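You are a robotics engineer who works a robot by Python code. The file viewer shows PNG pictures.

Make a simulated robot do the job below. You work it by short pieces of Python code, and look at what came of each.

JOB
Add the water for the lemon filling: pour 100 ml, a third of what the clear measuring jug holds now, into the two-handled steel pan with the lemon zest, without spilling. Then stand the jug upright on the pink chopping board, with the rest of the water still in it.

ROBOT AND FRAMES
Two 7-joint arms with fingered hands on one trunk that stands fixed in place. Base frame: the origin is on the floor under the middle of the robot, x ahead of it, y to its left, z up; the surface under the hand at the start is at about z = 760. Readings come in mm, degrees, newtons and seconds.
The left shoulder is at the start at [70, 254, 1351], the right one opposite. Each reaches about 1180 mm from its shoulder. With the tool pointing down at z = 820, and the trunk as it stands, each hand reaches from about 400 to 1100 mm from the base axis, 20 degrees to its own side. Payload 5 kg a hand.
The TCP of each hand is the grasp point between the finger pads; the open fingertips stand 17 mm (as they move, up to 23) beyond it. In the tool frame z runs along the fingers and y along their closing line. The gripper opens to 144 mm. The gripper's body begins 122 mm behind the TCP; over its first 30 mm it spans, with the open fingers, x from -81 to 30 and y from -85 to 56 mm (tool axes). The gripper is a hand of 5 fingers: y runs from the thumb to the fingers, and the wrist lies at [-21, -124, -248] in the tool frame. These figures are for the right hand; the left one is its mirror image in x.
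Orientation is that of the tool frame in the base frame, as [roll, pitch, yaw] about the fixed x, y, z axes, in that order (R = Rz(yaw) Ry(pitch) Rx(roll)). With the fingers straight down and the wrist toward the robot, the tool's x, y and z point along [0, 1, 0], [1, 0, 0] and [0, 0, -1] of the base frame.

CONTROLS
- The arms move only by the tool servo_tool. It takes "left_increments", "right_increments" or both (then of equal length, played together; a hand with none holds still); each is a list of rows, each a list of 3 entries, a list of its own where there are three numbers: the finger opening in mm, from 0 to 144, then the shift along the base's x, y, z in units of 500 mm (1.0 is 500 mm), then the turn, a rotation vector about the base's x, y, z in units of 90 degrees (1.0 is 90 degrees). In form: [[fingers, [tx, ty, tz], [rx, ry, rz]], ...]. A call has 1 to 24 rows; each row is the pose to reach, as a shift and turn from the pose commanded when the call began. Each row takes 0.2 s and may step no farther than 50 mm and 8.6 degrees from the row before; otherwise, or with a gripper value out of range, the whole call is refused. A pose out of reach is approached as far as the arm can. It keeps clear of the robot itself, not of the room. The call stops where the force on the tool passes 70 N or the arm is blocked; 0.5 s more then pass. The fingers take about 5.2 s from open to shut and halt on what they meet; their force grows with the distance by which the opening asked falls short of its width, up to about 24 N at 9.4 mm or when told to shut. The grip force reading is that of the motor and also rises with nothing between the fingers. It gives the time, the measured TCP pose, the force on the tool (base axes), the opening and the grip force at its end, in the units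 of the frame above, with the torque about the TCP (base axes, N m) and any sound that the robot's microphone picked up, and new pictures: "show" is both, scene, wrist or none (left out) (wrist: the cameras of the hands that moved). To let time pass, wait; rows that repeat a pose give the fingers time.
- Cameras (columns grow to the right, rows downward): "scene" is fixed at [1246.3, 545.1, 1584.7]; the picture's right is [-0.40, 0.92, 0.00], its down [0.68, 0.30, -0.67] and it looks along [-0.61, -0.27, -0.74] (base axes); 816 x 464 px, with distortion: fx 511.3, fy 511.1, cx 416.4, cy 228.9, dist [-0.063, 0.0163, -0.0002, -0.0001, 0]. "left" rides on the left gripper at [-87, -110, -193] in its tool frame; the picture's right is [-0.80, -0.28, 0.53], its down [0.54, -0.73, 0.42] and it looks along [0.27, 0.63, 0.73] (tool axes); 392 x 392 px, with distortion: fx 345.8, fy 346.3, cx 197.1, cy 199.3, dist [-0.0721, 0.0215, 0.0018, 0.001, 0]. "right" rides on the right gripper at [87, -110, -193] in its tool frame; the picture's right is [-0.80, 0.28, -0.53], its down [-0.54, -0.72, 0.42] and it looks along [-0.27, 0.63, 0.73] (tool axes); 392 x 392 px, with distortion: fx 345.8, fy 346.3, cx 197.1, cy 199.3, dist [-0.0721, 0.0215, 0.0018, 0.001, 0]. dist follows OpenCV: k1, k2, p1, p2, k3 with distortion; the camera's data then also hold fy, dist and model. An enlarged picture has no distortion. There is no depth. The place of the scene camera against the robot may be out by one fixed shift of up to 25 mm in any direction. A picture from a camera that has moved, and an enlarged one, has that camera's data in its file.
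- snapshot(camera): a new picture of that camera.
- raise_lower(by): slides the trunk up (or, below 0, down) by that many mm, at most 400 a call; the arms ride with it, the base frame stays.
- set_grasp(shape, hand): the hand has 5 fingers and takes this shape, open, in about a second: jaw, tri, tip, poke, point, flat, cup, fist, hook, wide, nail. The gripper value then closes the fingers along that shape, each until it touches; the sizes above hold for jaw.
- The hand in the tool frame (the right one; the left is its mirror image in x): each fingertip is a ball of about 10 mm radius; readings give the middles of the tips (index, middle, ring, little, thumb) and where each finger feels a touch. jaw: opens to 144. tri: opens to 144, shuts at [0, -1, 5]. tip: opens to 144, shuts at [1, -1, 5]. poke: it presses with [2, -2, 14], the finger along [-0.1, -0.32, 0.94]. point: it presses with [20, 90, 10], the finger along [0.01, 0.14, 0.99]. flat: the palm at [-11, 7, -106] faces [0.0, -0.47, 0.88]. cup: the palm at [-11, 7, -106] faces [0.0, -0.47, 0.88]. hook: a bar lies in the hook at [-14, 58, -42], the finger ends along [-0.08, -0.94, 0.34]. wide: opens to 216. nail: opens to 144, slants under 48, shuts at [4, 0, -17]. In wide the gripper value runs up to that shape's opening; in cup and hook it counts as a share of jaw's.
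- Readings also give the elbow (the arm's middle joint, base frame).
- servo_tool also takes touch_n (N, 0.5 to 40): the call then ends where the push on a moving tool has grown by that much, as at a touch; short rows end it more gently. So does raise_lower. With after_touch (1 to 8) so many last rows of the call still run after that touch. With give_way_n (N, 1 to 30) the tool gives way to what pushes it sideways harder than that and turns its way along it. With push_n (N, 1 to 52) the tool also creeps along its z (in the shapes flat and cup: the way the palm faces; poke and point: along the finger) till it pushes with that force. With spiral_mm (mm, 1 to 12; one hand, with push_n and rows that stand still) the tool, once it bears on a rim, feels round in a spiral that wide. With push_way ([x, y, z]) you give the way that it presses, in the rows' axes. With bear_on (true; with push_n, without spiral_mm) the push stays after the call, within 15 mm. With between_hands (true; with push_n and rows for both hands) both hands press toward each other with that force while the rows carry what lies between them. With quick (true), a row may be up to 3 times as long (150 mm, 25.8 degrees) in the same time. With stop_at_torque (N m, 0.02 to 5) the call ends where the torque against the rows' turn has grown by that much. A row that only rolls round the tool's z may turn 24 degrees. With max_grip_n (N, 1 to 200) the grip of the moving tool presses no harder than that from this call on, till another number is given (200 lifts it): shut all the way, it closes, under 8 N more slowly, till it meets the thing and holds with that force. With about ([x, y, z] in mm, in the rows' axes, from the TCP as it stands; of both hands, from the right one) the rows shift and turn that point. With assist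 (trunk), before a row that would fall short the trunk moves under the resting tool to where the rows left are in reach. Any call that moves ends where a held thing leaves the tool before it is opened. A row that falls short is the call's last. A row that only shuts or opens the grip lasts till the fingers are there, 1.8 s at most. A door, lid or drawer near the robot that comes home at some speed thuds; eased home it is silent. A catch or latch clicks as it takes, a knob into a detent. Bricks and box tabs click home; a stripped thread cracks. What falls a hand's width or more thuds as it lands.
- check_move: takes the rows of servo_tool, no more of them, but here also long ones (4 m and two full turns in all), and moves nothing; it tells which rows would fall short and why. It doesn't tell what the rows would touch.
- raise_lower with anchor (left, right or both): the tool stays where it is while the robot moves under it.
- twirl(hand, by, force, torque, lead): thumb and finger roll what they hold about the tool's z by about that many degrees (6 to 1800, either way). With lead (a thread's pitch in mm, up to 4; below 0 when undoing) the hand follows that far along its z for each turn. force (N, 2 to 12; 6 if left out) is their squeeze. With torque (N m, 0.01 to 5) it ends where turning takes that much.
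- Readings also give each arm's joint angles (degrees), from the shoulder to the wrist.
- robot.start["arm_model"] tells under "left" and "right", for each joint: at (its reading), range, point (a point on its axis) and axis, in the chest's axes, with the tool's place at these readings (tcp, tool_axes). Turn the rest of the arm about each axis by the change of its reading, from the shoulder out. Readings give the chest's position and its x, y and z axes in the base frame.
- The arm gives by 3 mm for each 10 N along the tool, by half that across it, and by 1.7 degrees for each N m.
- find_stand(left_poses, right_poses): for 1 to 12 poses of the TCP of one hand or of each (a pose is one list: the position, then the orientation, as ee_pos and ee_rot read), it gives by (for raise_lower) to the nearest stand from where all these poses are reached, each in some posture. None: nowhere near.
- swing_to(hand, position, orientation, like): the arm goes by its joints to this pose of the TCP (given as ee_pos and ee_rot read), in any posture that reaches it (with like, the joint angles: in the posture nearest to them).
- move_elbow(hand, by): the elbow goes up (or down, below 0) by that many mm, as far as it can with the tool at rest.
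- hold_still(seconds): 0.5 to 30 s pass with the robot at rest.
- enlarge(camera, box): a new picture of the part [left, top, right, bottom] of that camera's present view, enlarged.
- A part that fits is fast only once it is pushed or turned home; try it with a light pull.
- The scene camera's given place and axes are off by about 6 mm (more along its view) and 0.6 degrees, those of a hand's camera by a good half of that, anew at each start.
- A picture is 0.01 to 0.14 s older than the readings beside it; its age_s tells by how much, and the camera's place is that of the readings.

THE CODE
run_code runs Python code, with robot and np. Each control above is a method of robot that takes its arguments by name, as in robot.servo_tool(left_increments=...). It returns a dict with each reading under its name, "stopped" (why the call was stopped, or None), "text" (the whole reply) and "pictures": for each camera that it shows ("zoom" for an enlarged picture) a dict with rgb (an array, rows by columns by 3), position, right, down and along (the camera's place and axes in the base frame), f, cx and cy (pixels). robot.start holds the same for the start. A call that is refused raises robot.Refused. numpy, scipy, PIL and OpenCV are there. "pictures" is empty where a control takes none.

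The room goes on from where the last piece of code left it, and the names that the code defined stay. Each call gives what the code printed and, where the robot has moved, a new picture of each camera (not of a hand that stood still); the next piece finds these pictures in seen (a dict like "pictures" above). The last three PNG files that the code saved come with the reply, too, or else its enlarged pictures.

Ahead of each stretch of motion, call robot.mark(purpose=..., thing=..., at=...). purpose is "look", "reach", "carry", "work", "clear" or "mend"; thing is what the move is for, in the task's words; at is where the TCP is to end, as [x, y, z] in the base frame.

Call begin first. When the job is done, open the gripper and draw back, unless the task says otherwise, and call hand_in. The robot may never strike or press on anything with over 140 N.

Request:
begin()

```text
The code runs in /workdir/runs/start0.
time: 0.0
left_ee_pos: [433.3, 544.1, 1092.1]
left_ee_rot: [-179.9, 0.1, 90.0]
left_force: [0.0, -0.4, 0.1]
left_torque: [0.03, 0.01, -0.01]
left_finger_gap: 143.9
left_grasp_force: 0.0
left_shape: jaw
left_fingertips: [[-8.9, 81.3, 5.6], [16.4, 82.4, 6.0], [38.4, 82.0, 0.0], [61.6, 81.0, -26.9], [0.1, -82.9, 3.2]]
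left_joint angles: [-27.0, 49.2, 52.8, 138.3, 66.4, -91.5, 12.6]
left_elbow: [-39.3, 626.5, 1086.2]
right_ee_pos: [760.0, -12.4, 1144.0]
right_ee_rot: [-179.9, 0.1, 89.9]
right_force: [1.2, -0.2, 0.0]
right_torque: [-0.02, 0.0, 0.01]
right_finger_gap: 143.6
right_grasp_force: 0.0
right_shape: jaw
right_fingertips: [[9.6, 81.1, 4.9], [-15.9, 81.2, 6.4], [-38.9, 83.3, 0.6], [-61.2, 80.0, -26.0], [-0.8, -82.8, 2.7]]
right_joint angles: [97.1, 28.8, -93.1, 105.3, -120.4, 80.7, -100.1]
right_elbow: [495.9, -449.1, 1403.4]
trunk travel left (down, up): [-448.0, 492.0]
chest position: [5.5, 2.1, 1351.0]
chest axes: [[1.0, -0.0004, -0.0042], [0.0004, 1.0, -0.0019], [0.0042, 0.0019, 1.0]]
at 0 s; pictures: scene, right, left
```

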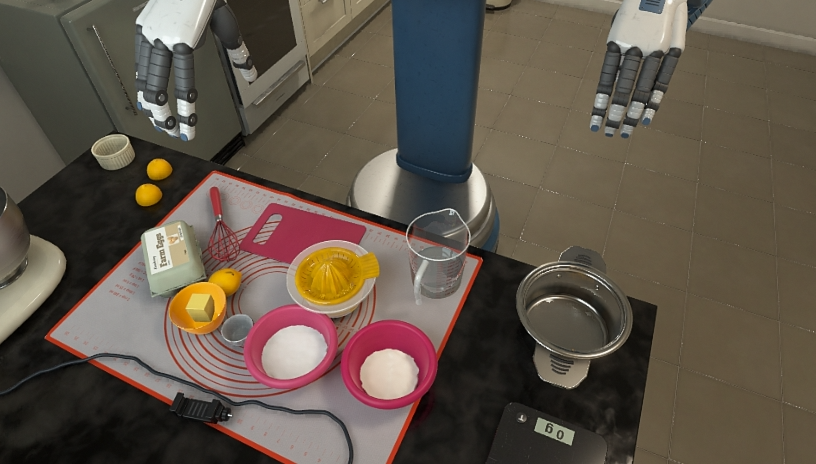

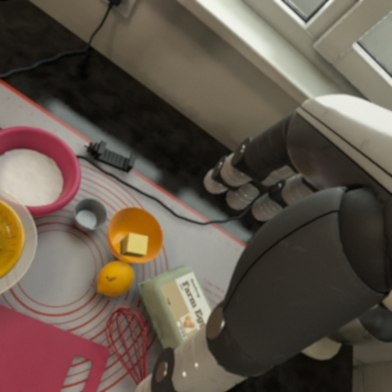

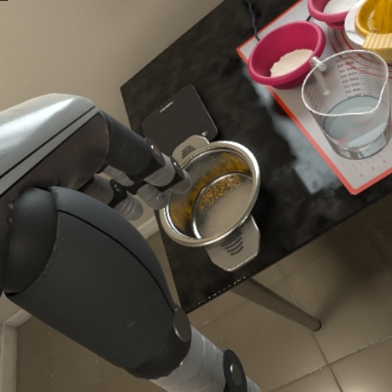

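```python
from PIL import Image
import cv2, json
print(robot.start.keys())
print(robot.start['arm_model'])
for k,p in robot.start['pictures'].items():
    print(k,{a:b for a,b in p.items() if a!='rgb'})
Z={}
def zoom(name,cam,box):
    r=robot.enlarge(camera=cam,box=box)
    p=r['pictures']['zoom']; Z[name]=p
    Image.fromarray(np.array(p['rgb']).astype('uint8')).save(name+'.png')
    print(name,np.array(p['rgb']).shape,{a:b for a,b in p.items() if a!='rgb'})
    return p
zoom('s_jug','scene',[380,195,500,315])
zoom('l_jug','left',[282,45,392,165])
zoom('s_pan','scene',[495,235,655,395])
```

```text
dict_keys(['stopped', 'text', 'time', 'left_ee_pos', 'left_ee_rot', 'left_force', 'left_torque', 'left_finger_gap', 'left_grasp_force', 'left_shape', 'left_fingertips', 'left_joint angles', 'left_elbow', 'right_ee_pos', 'right_ee_rot', 'right_force', 'right_torque', 'right_finger_gap', 'right_grasp_force', 'right_shape', 'right_fingertips', 'right_joint angles', 'right_elbow', 'trunk travel left (down, up)', 'chest position', 'chest axes', 'pictures', 'arm_model'])
{'left': {'at': [-26.97, 49.18, 52.78, 138.3, 66.43, -91.5, 12.61], 'range': [[-66.0, 170.0], [-23.0, 147.0], [-147.0, 147.0], [2.0, 144.0], [-164.0, 164.0], [-115.0, 115.0], [-172.0, 172.0]], 'point': [[64.4, 169.1, 1.0], [64.4, 251.2, 1.2], [23.1, 357.6, -80.6], [-44.7, 624.1, -262.0], [74.7, 625.1, -183.9], [297.7, 560.5, -4.0], [331.1, 560.6, -47.7]], 'axis': [[0.0, -1.0, -0.0019], [0.8931, 0.0009, -0.4498], [0.294, -0.7578, 0.5824], [0.5053, -0.394, -0.7677], [-0.7592, 0.2199, -0.6126], [-0.1739, -0.9755, -0.1347], [-0.6071, -0.0015, 0.7946]], 'slides': [False, False, False, False, False, False, False], 'tcp': [423.6, 539.7, -251.4], 'tool_axes': [[0.0004, 1.0, 0.0022], [1.0, -0.0004, 0.0067], [0.0067, 0.0022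, -1.0]]}, 'right': {'at': [97.12, 28.75, -93.12, 105.3, -120.41, 80.68, -100.13], 'range': [[-66.0, 170.0], [-23.0, 147.0], [-147.0, 147.0], [2.0, 144.0], [-164.0, 164.0], [-115.0, 115.0], [-172.0, 172.0]], 'point': [[64.4, -174.2, 0.4], [64.4, -256.3, 0.2], [186.5, -323.8, 15.8], [488.3, -450.7, 52.6], [555.0, -324.6, 53.7], [624.6, -39.3, 47.7], [658.0, -39.2, 4.0]], 'axis': [[0.0, -1.0, -0.0019], [0.128, 0.0019, -0.9918], [0.8695, -0.4812, 0.1113], [-0.1019, 0.0458, 0.9937], [0.2368, 0.9714, -0.0205], [-0.7817, 0.178, -0.5977], [0.6076, 0.0019, -0.7942]], 'slides': [False, False, False, False, False, False, False], 'tcp': [750.7, -17.4, -199.6], 'tool_axes': [[0.0005, 1.0, 0.0028], [1.0, -0.0006, 0.0073], [0.0073, 0.0028, -1.0]]}}
scene {'position': array([1246.3,  545.1, 1584.7]), 'right': array([-0.3985,  0.9172,  0.    ]), 'down': array([ 0.6829,  0.2967, -0.6675]), 'along': array([-0.6122, -0.266 , -0.7446]), 'f': 511.3, 'cx': 416.4, 'cy': 228.9, 'fy': 511.1, 'dist': array([-0.063 ,  0.0163, -0.0002, -0.0001,  0.    ]), 'model': 'radial', 'age_s': 0.04}
right {'position': array([ 650.2,   73.5, 1335.8]), 'right': array([ 0.2834, -0.7957,  0.5353]), 'down': array([-0.7269, -0.5423, -0.4212]), 'along': array([ 0.6255, -0.2698, -0.7321]), 'f': 345.8, 'cx': 197.1, 'cy': 199.3, 'fy': 346.3, 'dist': array([-0.0721,  0.0215,  0.0018,  0.001 ,  0.    ]), 'model': 'radial', 'age_s': 0.026}
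left {'position': array([ 324.5,  455.8, 1286.9]), 'right': array([-0.2881, -0.796 , -0.5323]), 'down': array([-0.7253,  0.5443, -0.4214]), 'along': array([ 0.6252,  0.2646, -0.7342]), 'f': 345.8, 'cx': 197.1, 'cy': 199.3, 'fy': 346.3, 'dist': array([-0.0721,  0.0215,  0.0018,  0.001 ,  0.    ]), 'model': 'radial', 'age_s': 0.027}
s_jug (459, 816, 3) {'position': array([1246.3,  545.1, 1584.7]), 'right': array([-0.3985,  0.9172,  0.    ]), 'down': array([ 0.6829,  0.2967, -0.6675]), 'along': array([-0.6122, -0.266 , -0.7446]), 'f': 1949.3, 'cx': 317.5, 'cy': 129.4, 'age_s': 0.04}
l_jug (392, 392, 3) {'position': array([ 324.5,  455.8, 1286.9]), 'right': array([-0.2881, -0.796 , -0.5323]), 'down': array([-0.7253,  0.5443, -0.4214]), 'along': array([ 0.6252,  0.2646, -0.7342]), 'f': 1081.9, 'cx': -252.9, 'cy': 499.9, 'age_s': 0.027}
s_pan (459, 816, 3) {'position': array([1246.3,  545.1, 1584.7]), 'right': array([-0.3985,  0.9172,  0.    ]), 'down': array([ 0.6829,  0.2967, -0.6675]), 'along': array([-0.6122, -0.266 , -0.7446]), 'f': 1436.7, 'cx': -44.6, 'cy': -17.3, 'age_s': 0.04}
at 0 s; pictures: s_jug.png, l_jug.png, s_pan.png
```

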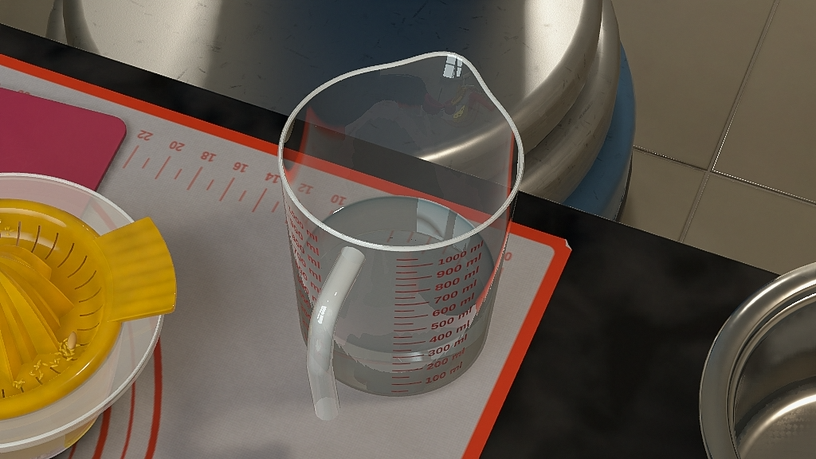

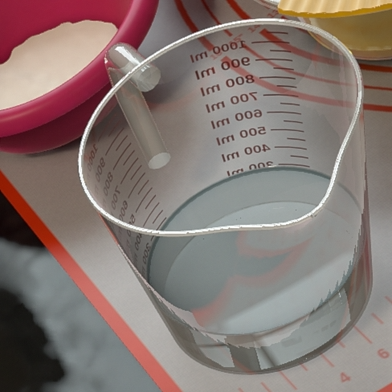

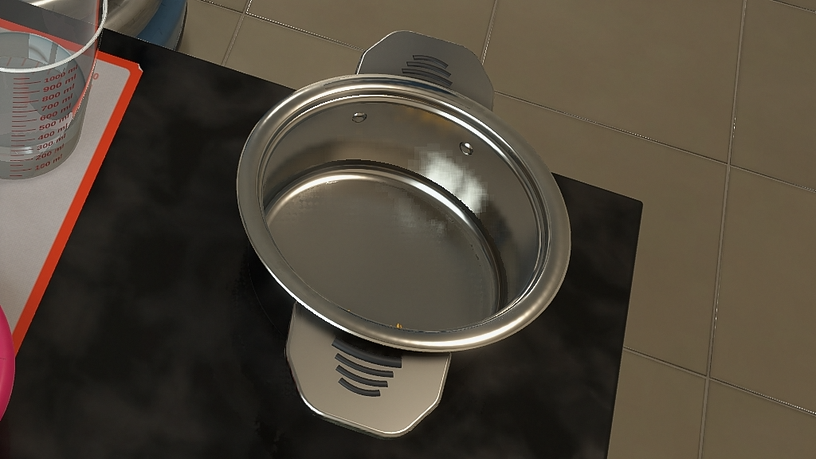

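```python
from scipy.spatial.transform import Rotation as Rot
from scipy.optimize import least_squares
P0=robot.start['pictures']
def ray(p,u,v):
    fy=p.get('fy',p['f'])
    if 'dist' in p:
        K=np.array([[p['f'],0,p['cx']],[0,fy,p['cy']],[0,0,1]])
        x,y=cv2.undistortPoints(np.array([[[u,v]]],float),K,np.array(p['dist']))[0,0]
    else: x,y=(u-p['cx'])/p['f'],(v-p['cy'])/fy
    d=x*np.array(p['right'])+y*np.array(p['down'])+np.array(p['along'])
    return np.array(p['position']),d/np.linalg.norm(d)
def onz(p,u,v,z):
    o,d=ray(p,u,v); return o+d*(z-o[2])/d[2]
def proj(p,X):
    X=np.atleast_2d(X)-p['position']
    c=np.stack([X@p['right'],X@p['down'],X@p['along']],1)
    K=np.array([[p['f'],0,p['cx']],[0,p.get('fy',p['f']),p['cy']],[0,0,1]])
    return cv2.projectPoints(c,np.zeros(3),np.zeros(3),K,np.array(p.get('dist',np.zeros(5)),float))[0][:,0]
def tri(*obs):
    A=np.zeros((3,3));b=np.zeros(3);R=[]
    for p,u,v in obs:
        o,d=ray(p,u,v);M=np.eye(3)-np.outer(d,d);A+=M;b+=M@o;R.append((o,M))
    X=np.linalg.solve(A,b)
    return X.round(1),[round(float(np.linalg.norm(M@(X-o))),1) for o,M in R]
np.set_printoptions(precision=2,suppress=True)
print('spout',tri((Z['s_jug'],457,54),(Z['l_jug'],317,213)))
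print('handle end',tri((Z['s_jug'],327,410),(Z['l_jug'],159,160)))
print('handle root',tri((Z['s_jug'],353,255),(Z['l_jug'],147,77)))
print('mat corner',tri((P0['scene'],482,258),(P0['left'],353,194)))
for n,(u,v) in dict(b1=(270,202),b2=(367,226),b3=(238,251),matc=(482,258),matl=(214,171),tc=(657,305),tl=(115,132)).items(): print(n,onz(P0['scene'],u,v,760))
def big(name,cam,box,s=2):
    p=zoom(name,cam,box)
    im=Image.fromarray(np.array(p['rgb']).astype('uint8'))
    im.resize((im.width*s,im.height*s),Image.LANCZOS).save(name+'.png')
big('s_board','scene',[205,175,405,320],1)
big('l_pan','left',[135,125,285,275])
big('r_board','right',[0,232,160,392])
```

```text
spout (array([608.4, 335.5, 899.8]), [7.5, 7.5])
handle end (array([767.6, 336.5, 806. ]), [5.7, 5.7])
handle root (array([737.8, 336.3, 890.5]), [5.7, 5.7])
mat corner (array([594.2, 403.2, 767.7]), [4.9, 4.9])
b1 [625.86 -89.36 760.  ]
b2 [603.35 148.4  760.  ]
b3 [774.82 -68.36 760.  ]
matc [588.29 406.8  760.  ]
matl [ 591.   -277.83  760.  ]
tc [564.21 756.79 760.  ]
tl [ 570.26 -629.98  760.  ]
s_board (459, 816, 3) {'position': array([1246.3,  545.1, 1584.7]), 'right': array([-0.4 ,  0.92,  0.  ]), 'down': array([ 0.68,  0.3 , -0.67]), 'along': array([-0.61, -0.27, -0.74]), 'f': 1598.2, 'cx': 760.4, 'cy': 170.3, 'age_s': 0.04}
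l_pan (392, 392, 3) {'position': array([ 324.5,  455.8, 1286.9]), 'right': array([-0.29, -0.8 , -0.53]), 'down': array([-0.73,  0.54, -0.42]), 'along': array([ 0.63,  0.26, -0.73]), 'f': 897.2, 'cx': 162.1, 'cy': 194.5, 'age_s': 0.027}
r_board (392, 392, 3) {'position': array([ 650.2,   73.5, 1335.8]), 'right': array([ 0.28, -0.8 ,  0.54]), 'down': array([-0.73, -0.54, -0.42]), 'along': array([ 0.63, -0.27, -0.73]), 'f': 806.5, 'cx': 478.6, 'cy': -75.1, 'age_s': 0.026}
at 0 s; pictures: s_board.png, l_pan.png, r_board.png
```

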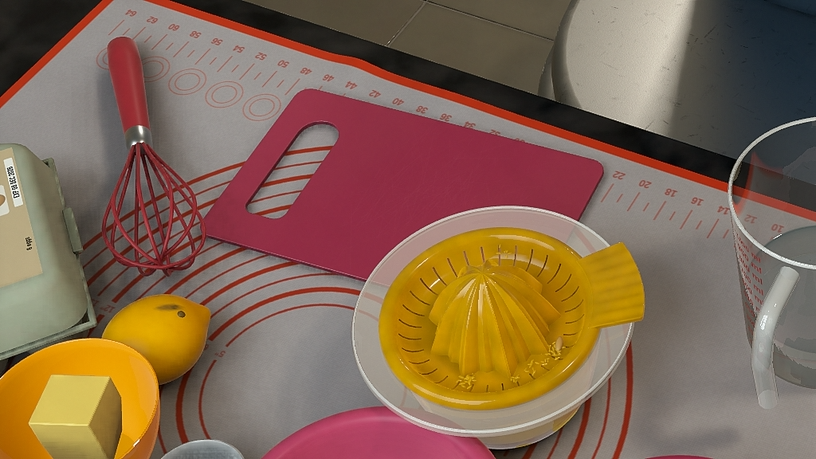

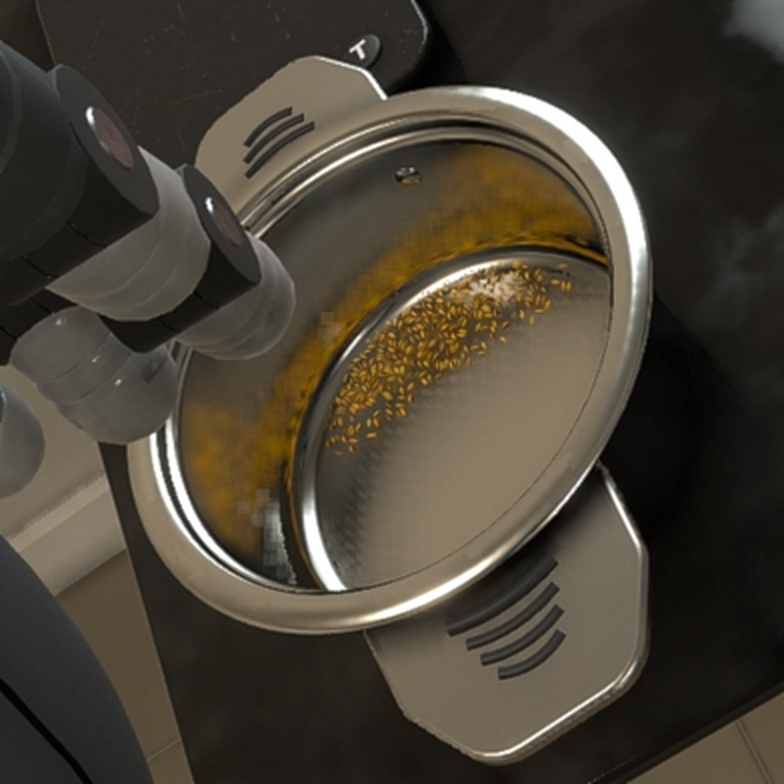

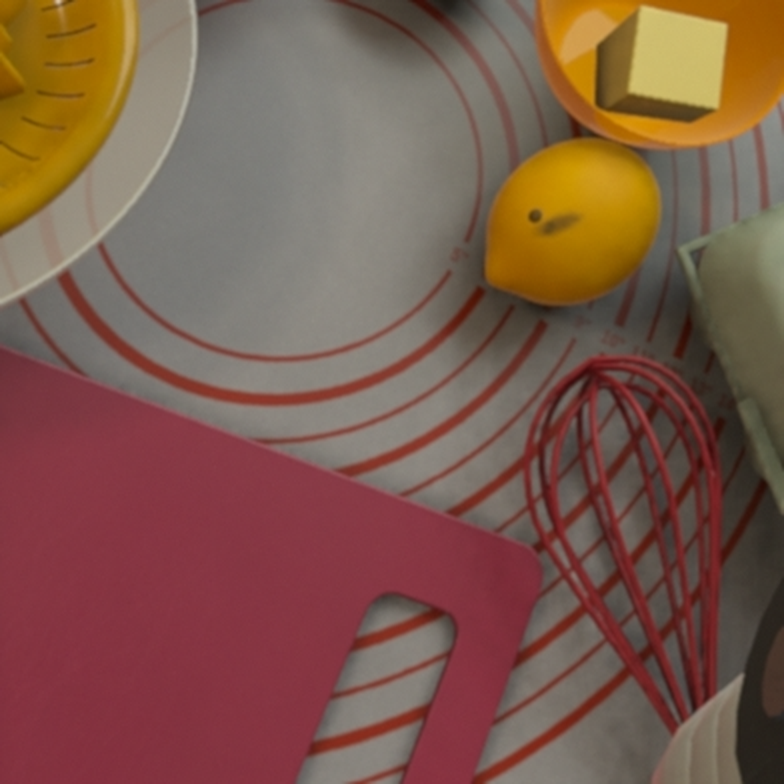

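```python
def Rm(r): return Rot.from_euler('xyz',r,degrees=True).as_matrix()
S=robot.start
def tips(S,h): return np.array(S[h+'_ee_pos'])+np.array(S[h+'_fingertips'])@Rm(S[h+'_ee_rot']).T
def draw(name,p,pts=(),lines=(),s=1,col=(0,255,0)):
    im=np.array(p['rgb']).astype('uint8')
    im=cv2.resize(im,None,fx=s,fy=s,interpolation=cv2.INTER_CUBIC)
    for X in pts:
        for u,v in proj(p,X): cv2.circle(im,(int(round((u+.5)*s-.5)),int(round((v+.5)*s-.5))),3,col,-1)
    for L in lines:
        q=(proj(p,L)+.5)*s-.5
        cv2.polylines(im,[np.round(q*16).astype(np.int32)],False,col,1,cv2.LINE_AA,4)
    Image.fromarray(im).save(name+'.png')
p=zoom('s_lh','scene',[570,70,690,150]);draw('s_lh',p,[tips(S,'left')]);print(proj(p,tips(S,'left')))
p=zoom('s_rh','scene',[115,50,275,150]);draw('s_rh',p,[tips(S,'right')]);print(proj(p,tips(S,'right')))
draw('l_full',P0['left'],[tips(S,'left')],s=3)
```

```text
s_lh (459, 816, 3) {'position': array([1246.3,  545.1, 1584.7]), 'right': array([-0.4 ,  0.92,  0.  ]), 'down': array([ 0.68,  0.3 , -0.67]), 'along': array([-0.61, -0.27, -0.74]), 'f': 2825.6, 'cx': -793.1, 'cy': 898.3, 'age_s': 0.04}
[[178.4  313.7 ]
 [265.8  338.3 ]
 [350.49 339.33]
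 [466.8  278.57]
 [303.51  32.46]]
s_rh (459, 816, 3) {'position': array([1246.3,  545.1, 1584.7]), 'right': array([-0.4 ,  0.92,  0.  ]), 'down': array([ 0.68,  0.3 , -0.67]), 'along': array([-0.61, -0.27, -0.74]), 'f': 2246.0, 'cx': 1400.7, 'cy': 807.8, 'age_s': 0.04}
[[344.77 369.07]
 [284.37 353.67]
 [218.09 325.51]
 [139.21 234.73]
 [626.19 106.03]]
at 0 s; pictures: s_lh.png, s_rh.png, l_full.png
```

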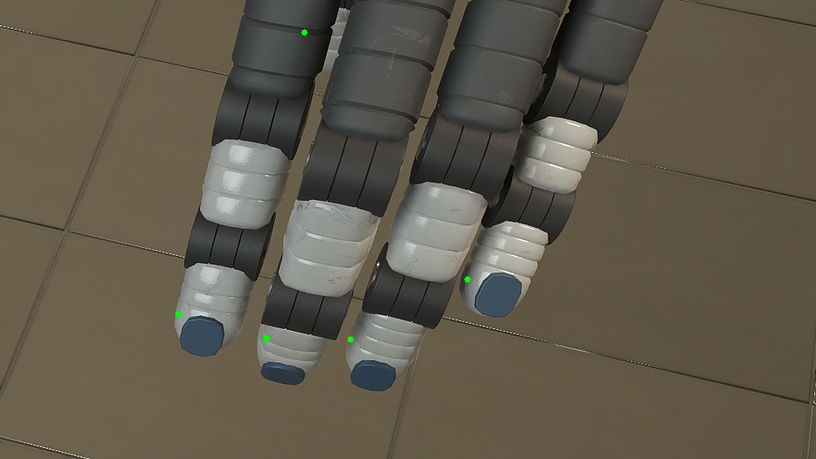

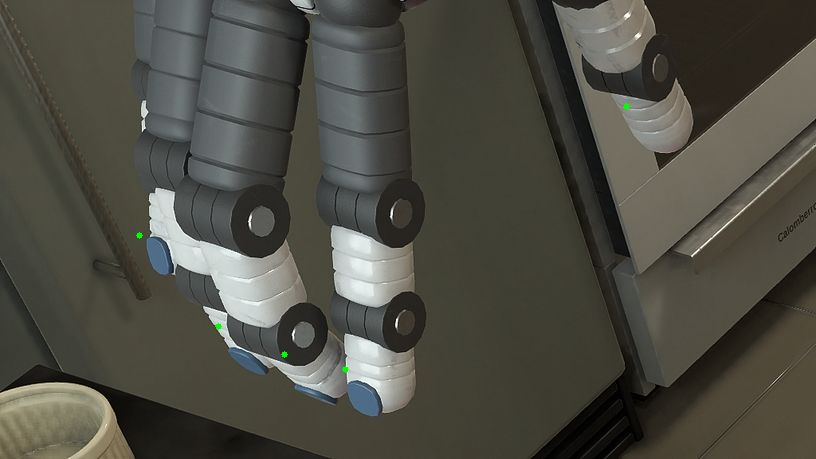

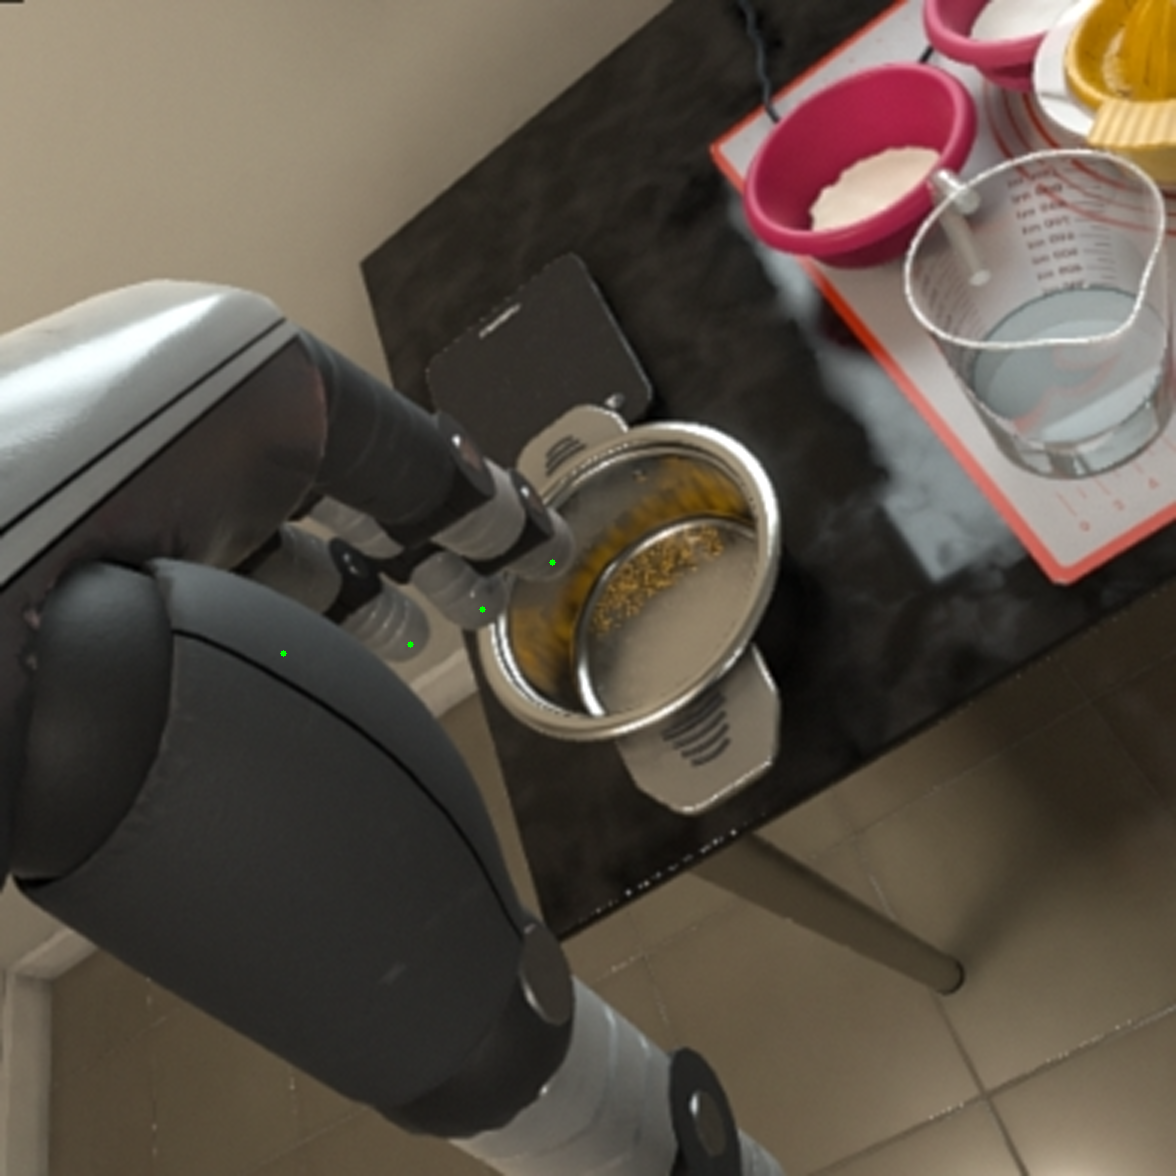

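```python
big('l_mat','left',[302,130,392,220],2)
big('l_scale','left',[160,80,250,170],2)
big('s_scale','scene',[470,350,670,463],1)
```

```text
l_mat (392, 392, 3) {'position': array([ 324.5,  455.8, 1286.9]), 'right': array([-0.29, -0.8 , -0.53]), 'down': array([-0.73,  0.54, -0.42]), 'along': array([ 0.63,  0.26, -0.73]), 'f': 1441.5, 'cx': -439.8, 'cy': 300.6, 'age_s': 0.027}
l_scale (392, 392, 3) {'position': array([ 324.5,  455.8, 1286.9]), 'right': array([-0.29, -0.8 , -0.53]), 'down': array([-0.73,  0.54, -0.42]), 'along': array([ 0.63,  0.26, -0.73]), 'f': 1486.1, 'cx': 161.8, 'cy': 517.8, 'age_s': 0.027}
s_scale (459, 816, 3) {'position': array([1246.3,  545.1, 1584.7]), 'right': array([-0.4 ,  0.92,  0.  ]), 'down': array([ 0.68,  0.3 , -0.67]), 'along': array([-0.61, -0.27, -0.74]), 'f': 1971.9, 'cx': -198.6, 'cy': -469.5, 'age_s': 0.04}
at 0 s; pictures: l_mat.png, l_scale.png, s_scale.png
```

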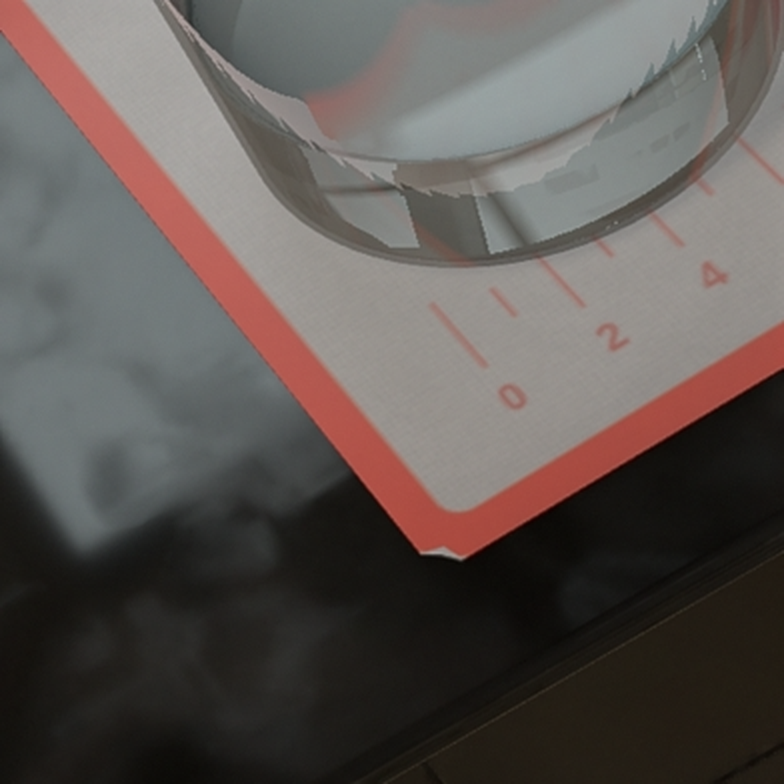

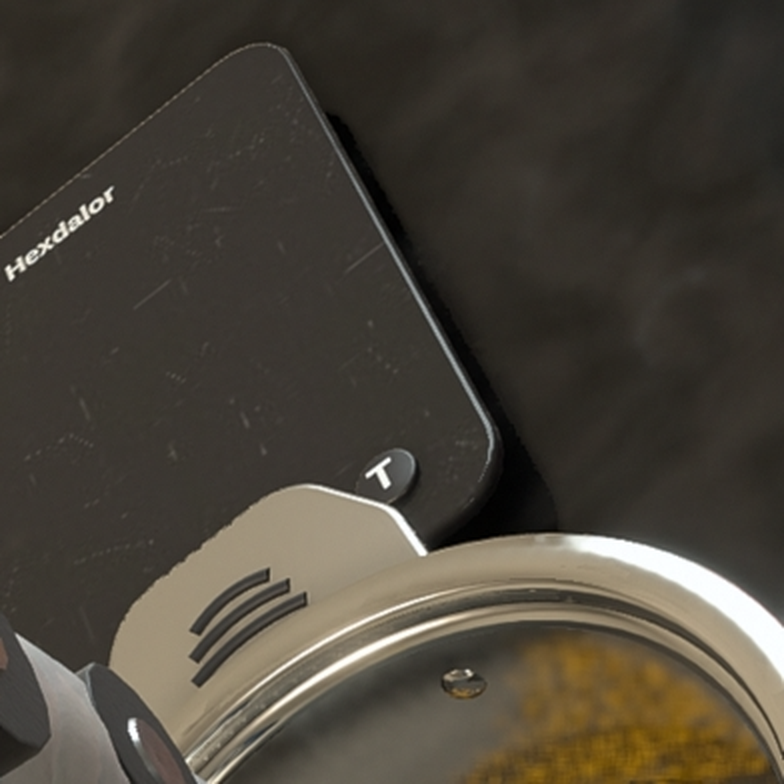

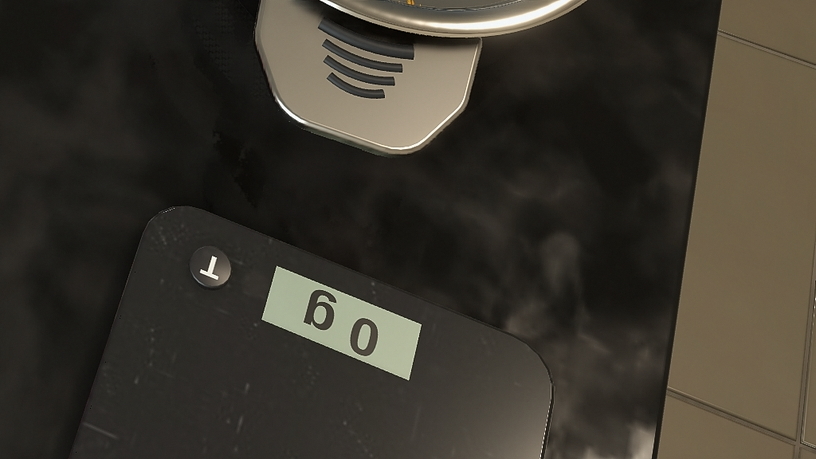

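```python
draw('s_jug2',Z['s_jug'],s=2)
draw('l_jug2',Z['l_jug'],s=3)
```

```text
at 0 s; pictures: s_jug2.png, l_jug2.png
```

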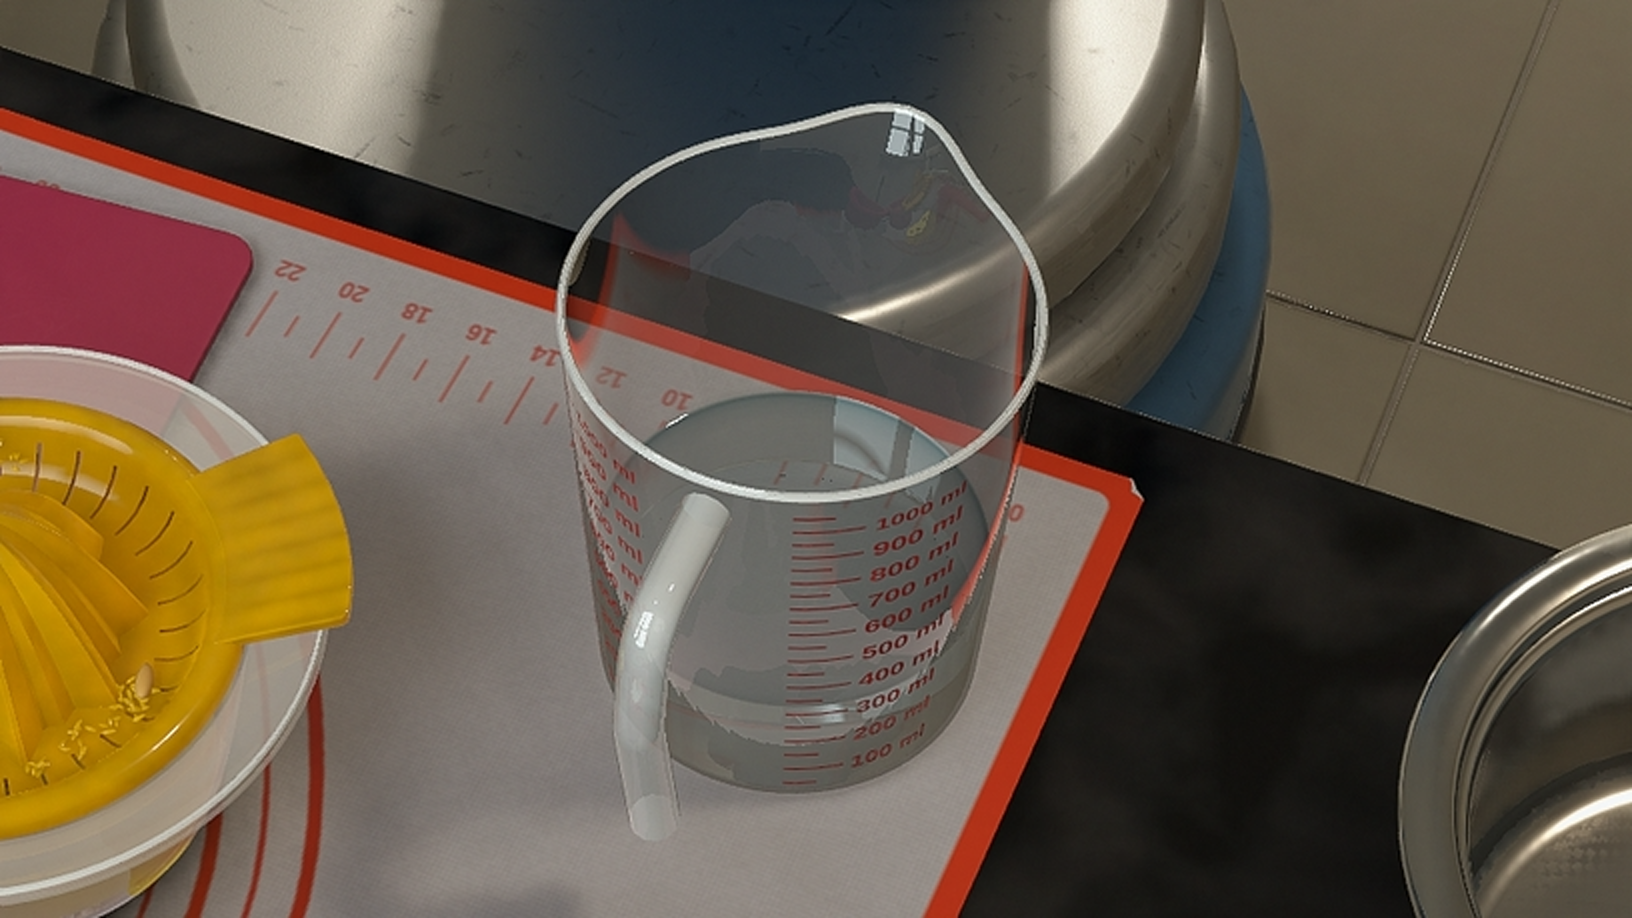

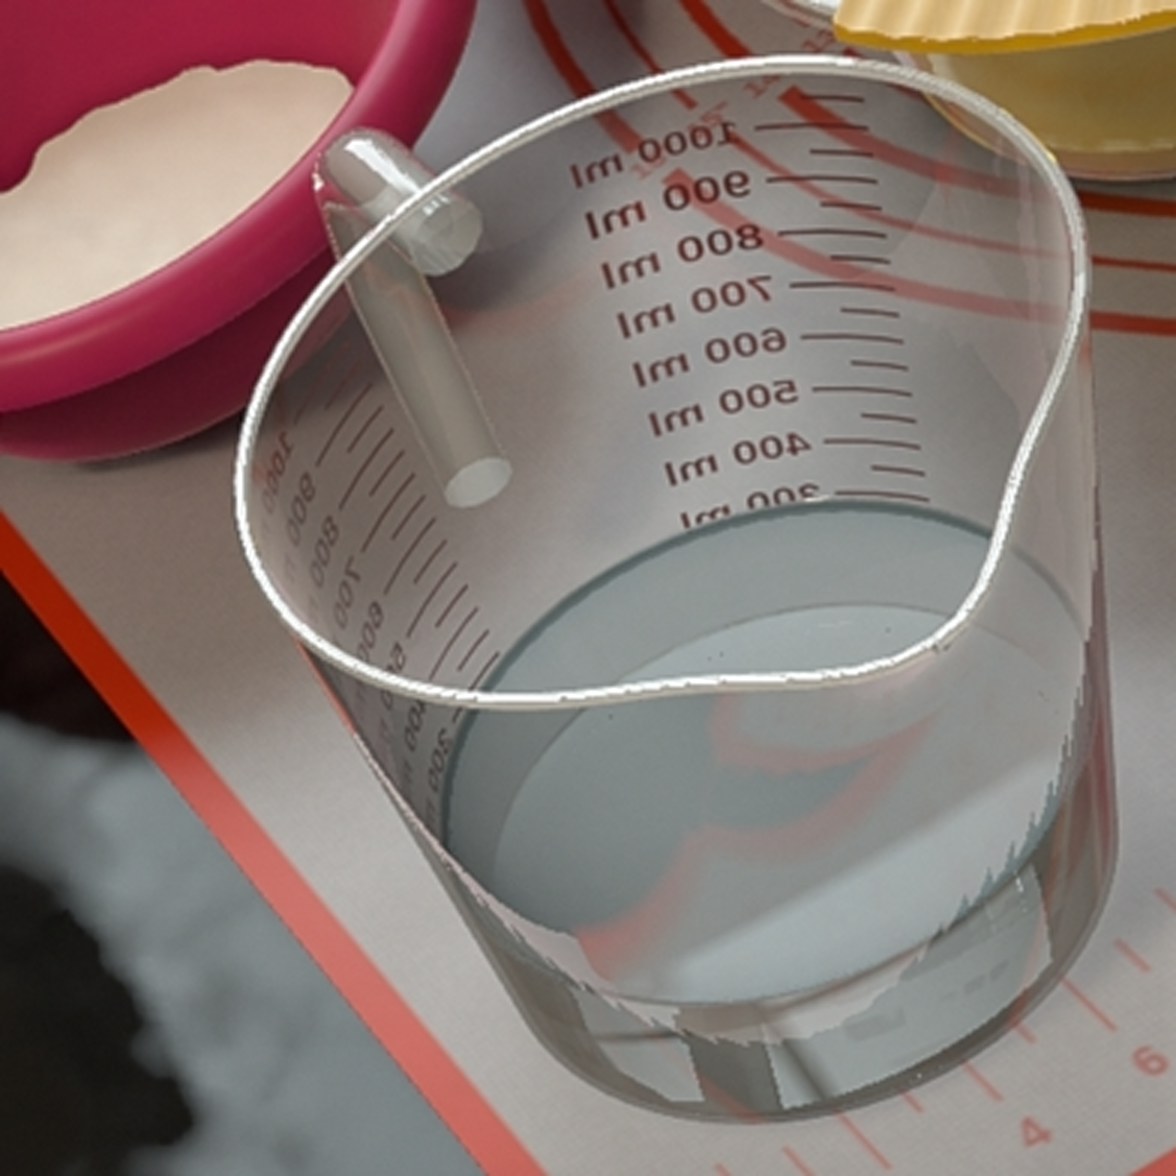

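```python
def U(u,v,s): return ((u+.5)/s-.5,(v+.5)/s-.5)
def corr(p,c):
    # c: rot(3,deg) and shift(3) in camera axes
    A=np.stack([p['right'],p['down'],p['along']],1)
    B=A@Rot.from_rotvec(np.radians(c[:3])).as_matrix()
    q=dict(p);q['position']=np.array(p['position'])+A@c[3:6];q['right'],q['down'],q['along']=B.T
    return q
Z['s']=P0['scene'];Z['l']=P0['left'];Z['r']=P0['right']
pts=[ # obs list, z prior
 ([('s_jug',*U(1016,513,2)),('l_mat',*U(512,397,2))],1),
 ([('s_jug',*U(1107,498,2)),('l_mat',*U(453,511,2))],1),
 ([('s_scale',211,268),('l_scale',*U(382,475,2))],None),
 ([('s_scale',329,78),('l_scale',*U(268,576,2))],None),
 ([('s_scale',384,94),('l_scale',*U(194,630,2))],None),
 ([('s_pan',417,57),('l_pan',*U(562,637,2))],None),
 ([('s_pan',449,66),('l_pan',*U(500,675,2))],None),
 ([('s_jug',*U(654,818,2)),('l_jug',*U(478,481,3))],None),
 ([('s_jug',*U(707,512,2)),('l_jug',*U(446,236,3))],None),
 ([('s_board',181,313),('r_board',*U(535,215,2))],None),
 ([('s_board',206,233),('r_board',*U(537,555,2))],None),
 ([('s_board',112,377),('r_board',*U(629,89,2))],None),
 ([('s_board',51,375),('r_board',*U(719,107,2))],None),
 ([('s_board',29,425),('r_board',*U(727,23,2))],None),
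 ([('s_board',91,428),('r_board',*U(641,7,2))],None),
]
TL=tips(S,'left');TR=tips(S,'right')
known=[('s_lh',208,322,TL[0]),('s_lh',291,350,TL[1]),('s_lh',381,355,TL[2]),('s_lh',497,285,TL[3]),
 ('s_rh',380,382,TR[0]),('s_rh',320,372,TR[1]),('s_rh',664,125,TR[4]),('l_pan',*U(235,300,2),TL[0])]
X0=[tri(*[(Z[n],u,v) for n,u,v in o])[0] for o,_ in pts]
def res(x):
    C={'s':x[:6],'l':x[6:12],'r':x[12:18]};X=x[18:].reshape(-1,3);r=[]
    r+=list(x[:3]/.5)+list(x[3:6]/13)+list(x[6:9]/.3)+list(x[9:12]/3)+list(x[12:15]/.3)+list(x[15:18]/3)
    def e(n,u,v,X):
        o,d=ray(corr(Z[n],C[n[0]]),u,v);w=X-o;return w-d*(w@d)
    for (o,zp),Xi in zip(pts,X):
        for n,u,v in o: r+=list(e(n,u,v,Xi)/.6)
        if zp is not None:r.append((Xi[2]-760-zp)/3)
    for n,u,v,Xi in known:r+=list(e(n,u,v,Xi)/2.5)
    return np.array(r)
sol=least_squares(res,np.r_[np.zeros(18),np.ravel(X0)],diff_step=None)
x=sol.x;CC={'s':x[:6],'l':x[6:12],'r':x[12:18]};print(CC,sol.cost);print(x[18:].reshape(-1,3))
def cz(n): return corr(Z[n],CC[n[0]])
def fitcirc(obs,x0,z=None):
    def f(x):
        zz=x[3] if z is None else z
        return [np.linalg.norm(onz(cz(n),u,v,zz)[:2]-x[:2])-x[2] for n,u,v in obs]
    s=least_squares(f,x0);return s.x,np.round(s.fun,1)
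rim=[('s_jug',*U(u,v,2)) for u,v in [(562,300),(575,250),(620,194),(690,152),(575,375),(620,435),(700,480),(800,498),(900,484),(980,443),(1030,380),(1044,320),(1030,260)]]+[('l_jug',*U(u,v,3)) for u,v in [(241,490),(262,390),(330,285),(450,178),(600,100),(780,63),(900,72),(1000,115),(1065,190),(1080,270),(270,600),(350,668),(450,697)]]
print('jug rim',fitcirc(rim,[680,335,58,900]))
base=[('s_jug',*U(u,v,2)) for u,v in [(700,772),(760,790),(810,793),(870,783),(920,758),(955,722)]]+[('l_mat',*U(u,v,2)) for u,v in [(310,228),(370,256),(450,267),(540,257),(620,230),(700,180),(750,128)]]
print('jug base',fitcirc(base,[680,335,50,760]))
pan=[('s_pan',u,v) for u,v in [(237,190),(250,135),(300,90),(370,74),(450,88),(520,135),(565,200),(570,250),(540,315),(490,345),(430,352),(350,333),(290,295),(255,248)]]+[('l_pan',*U(u,v,2)) for u,v in [(480,86),(560,105),(625,175),(652,280),(635,390),(580,495),(480,585),(380,628),(310,634),(220,608),(155,540),(128,455),(380,100),(290,148)]]
print('pan rim',fitcirc(pan,[700,620,95,850]))
print('spout',tri((cz('s_jug'),*U(908,109,2)),(cz('l_jug'),*U(942,640,3))))
```

```text
{'s': array([-0.15, -0.63,  0.07, -0.69, -5.37, -5.91]), 'l': array([-0.08,  0.21,  0.06,  0.75,  2.39,  0.75]), 'r': array([-0.05, -0.35,  0.09, -2.74,  0.09, -0.71])} 9.36977242151864
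[[614.05 369.07 760.56]
 [599.77 390.05 760.99]
 [893.12 565.38 780.35]
 [823.07 586.6  838.37]
 [821.86 608.1  839.64]
 [572.89 576.75 838.95]
 [572.57 598.01 839.53]
 [767.15 329.55 801.05]
 [736.95 329.81 885.59]
 [857.4  -21.62 808.93]
 [773.36 -82.51 762.91]
 [913.22 -29.66 810.61]
 [926.11 -63.5  810.04]
 [958.54 -52.68 809.11]
 [945.52 -20.13 807.77]]
jug rim (array([679.4 , 329.65,  57.29, 895.97]), array([-0.6, -0.4, -0.6, -0.2, -0.3,  0.2, -0. , -0.1, -0. ,  0.2,  0. ,
        0.1, -0.2, -0.1,  0. , -0.4, -0.2,  0.2,  0.3,  0.6,  0.6,  0.6,
        0.1,  0.4,  0.2, -0.3]))
jug base (array([679.03, 329.46,  50.73, 766.77]), array([-0.6, -0.3,  0. ,  0.7,  0.7,  0.1, -0.5, -0.2, -0.3, -0.2,  0.1,
        0.3,  0.3]))
pan rim (array([697.57, 591.67,  99.61, 847.37]), array([-0.3, -0.4, -0.8, -0.3,  0.9, -1. ,  0.2, -0.7, -0.1,  0.4, -0.1,
       -0.3,  0.3, -1. ,  0.3,  1.1, -0.7, -0.8,  0.3,  1.5,  0.9,  0.4,
       -0.2, -0.6, -0.7,  0.8,  0.7,  0.3]))
spout (array([608.4, 328.6, 896.2]), [0.7, 0.7])
at 0 s; pictures: none, as the robot has not moved
```

```python
big('s_juicer','scene',[275,225,445,415],2)
big('l_juicer','left',[242,0,392,150],3)
big('r_juicer','right',[0,120,180,300],2)
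```

```text
s_juicer (459, 816, 3) {'position': array([1246.3,  545.1, 1584.7]), 'right': array([-0.4 ,  0.92,  0.  ]), 'down': array([ 0.68,  0.3 , -0.67]), 'along': array([-0.61, -0.27, -0.74]), 'f': 1219.3, 'cx': 544.2, 'cy': 9.1, 'age_s': 0.04}
l_juicer (392, 392, 3) {'position': array([ 324.5,  455.8, 1286.9]), 'right': array([-0.29, -0.8 , -0.53]), 'down': array([-0.73,  0.54, -0.42]), 'along': array([ 0.63,  0.26, -0.73]), 'f': 854.2, 'cx': -110.5, 'cy': 513.8, 'age_s': 0.027}
r_juicer (392, 392, 3) {'position': array([ 650.2,   73.5, 1335.8]), 'right': array([ 0.28, -0.8 ,  0.54]), 'down': array([-0.73, -0.54, -0.42]), 'along': array([ 0.63, -0.27, -0.73]), 'f': 729.7, 'cx': 428.0, 'cy': 173.2, 'age_s': 0.026}
at 0 s; pictures: s_juicer.png, l_juicer.png, r_juicer.png
```

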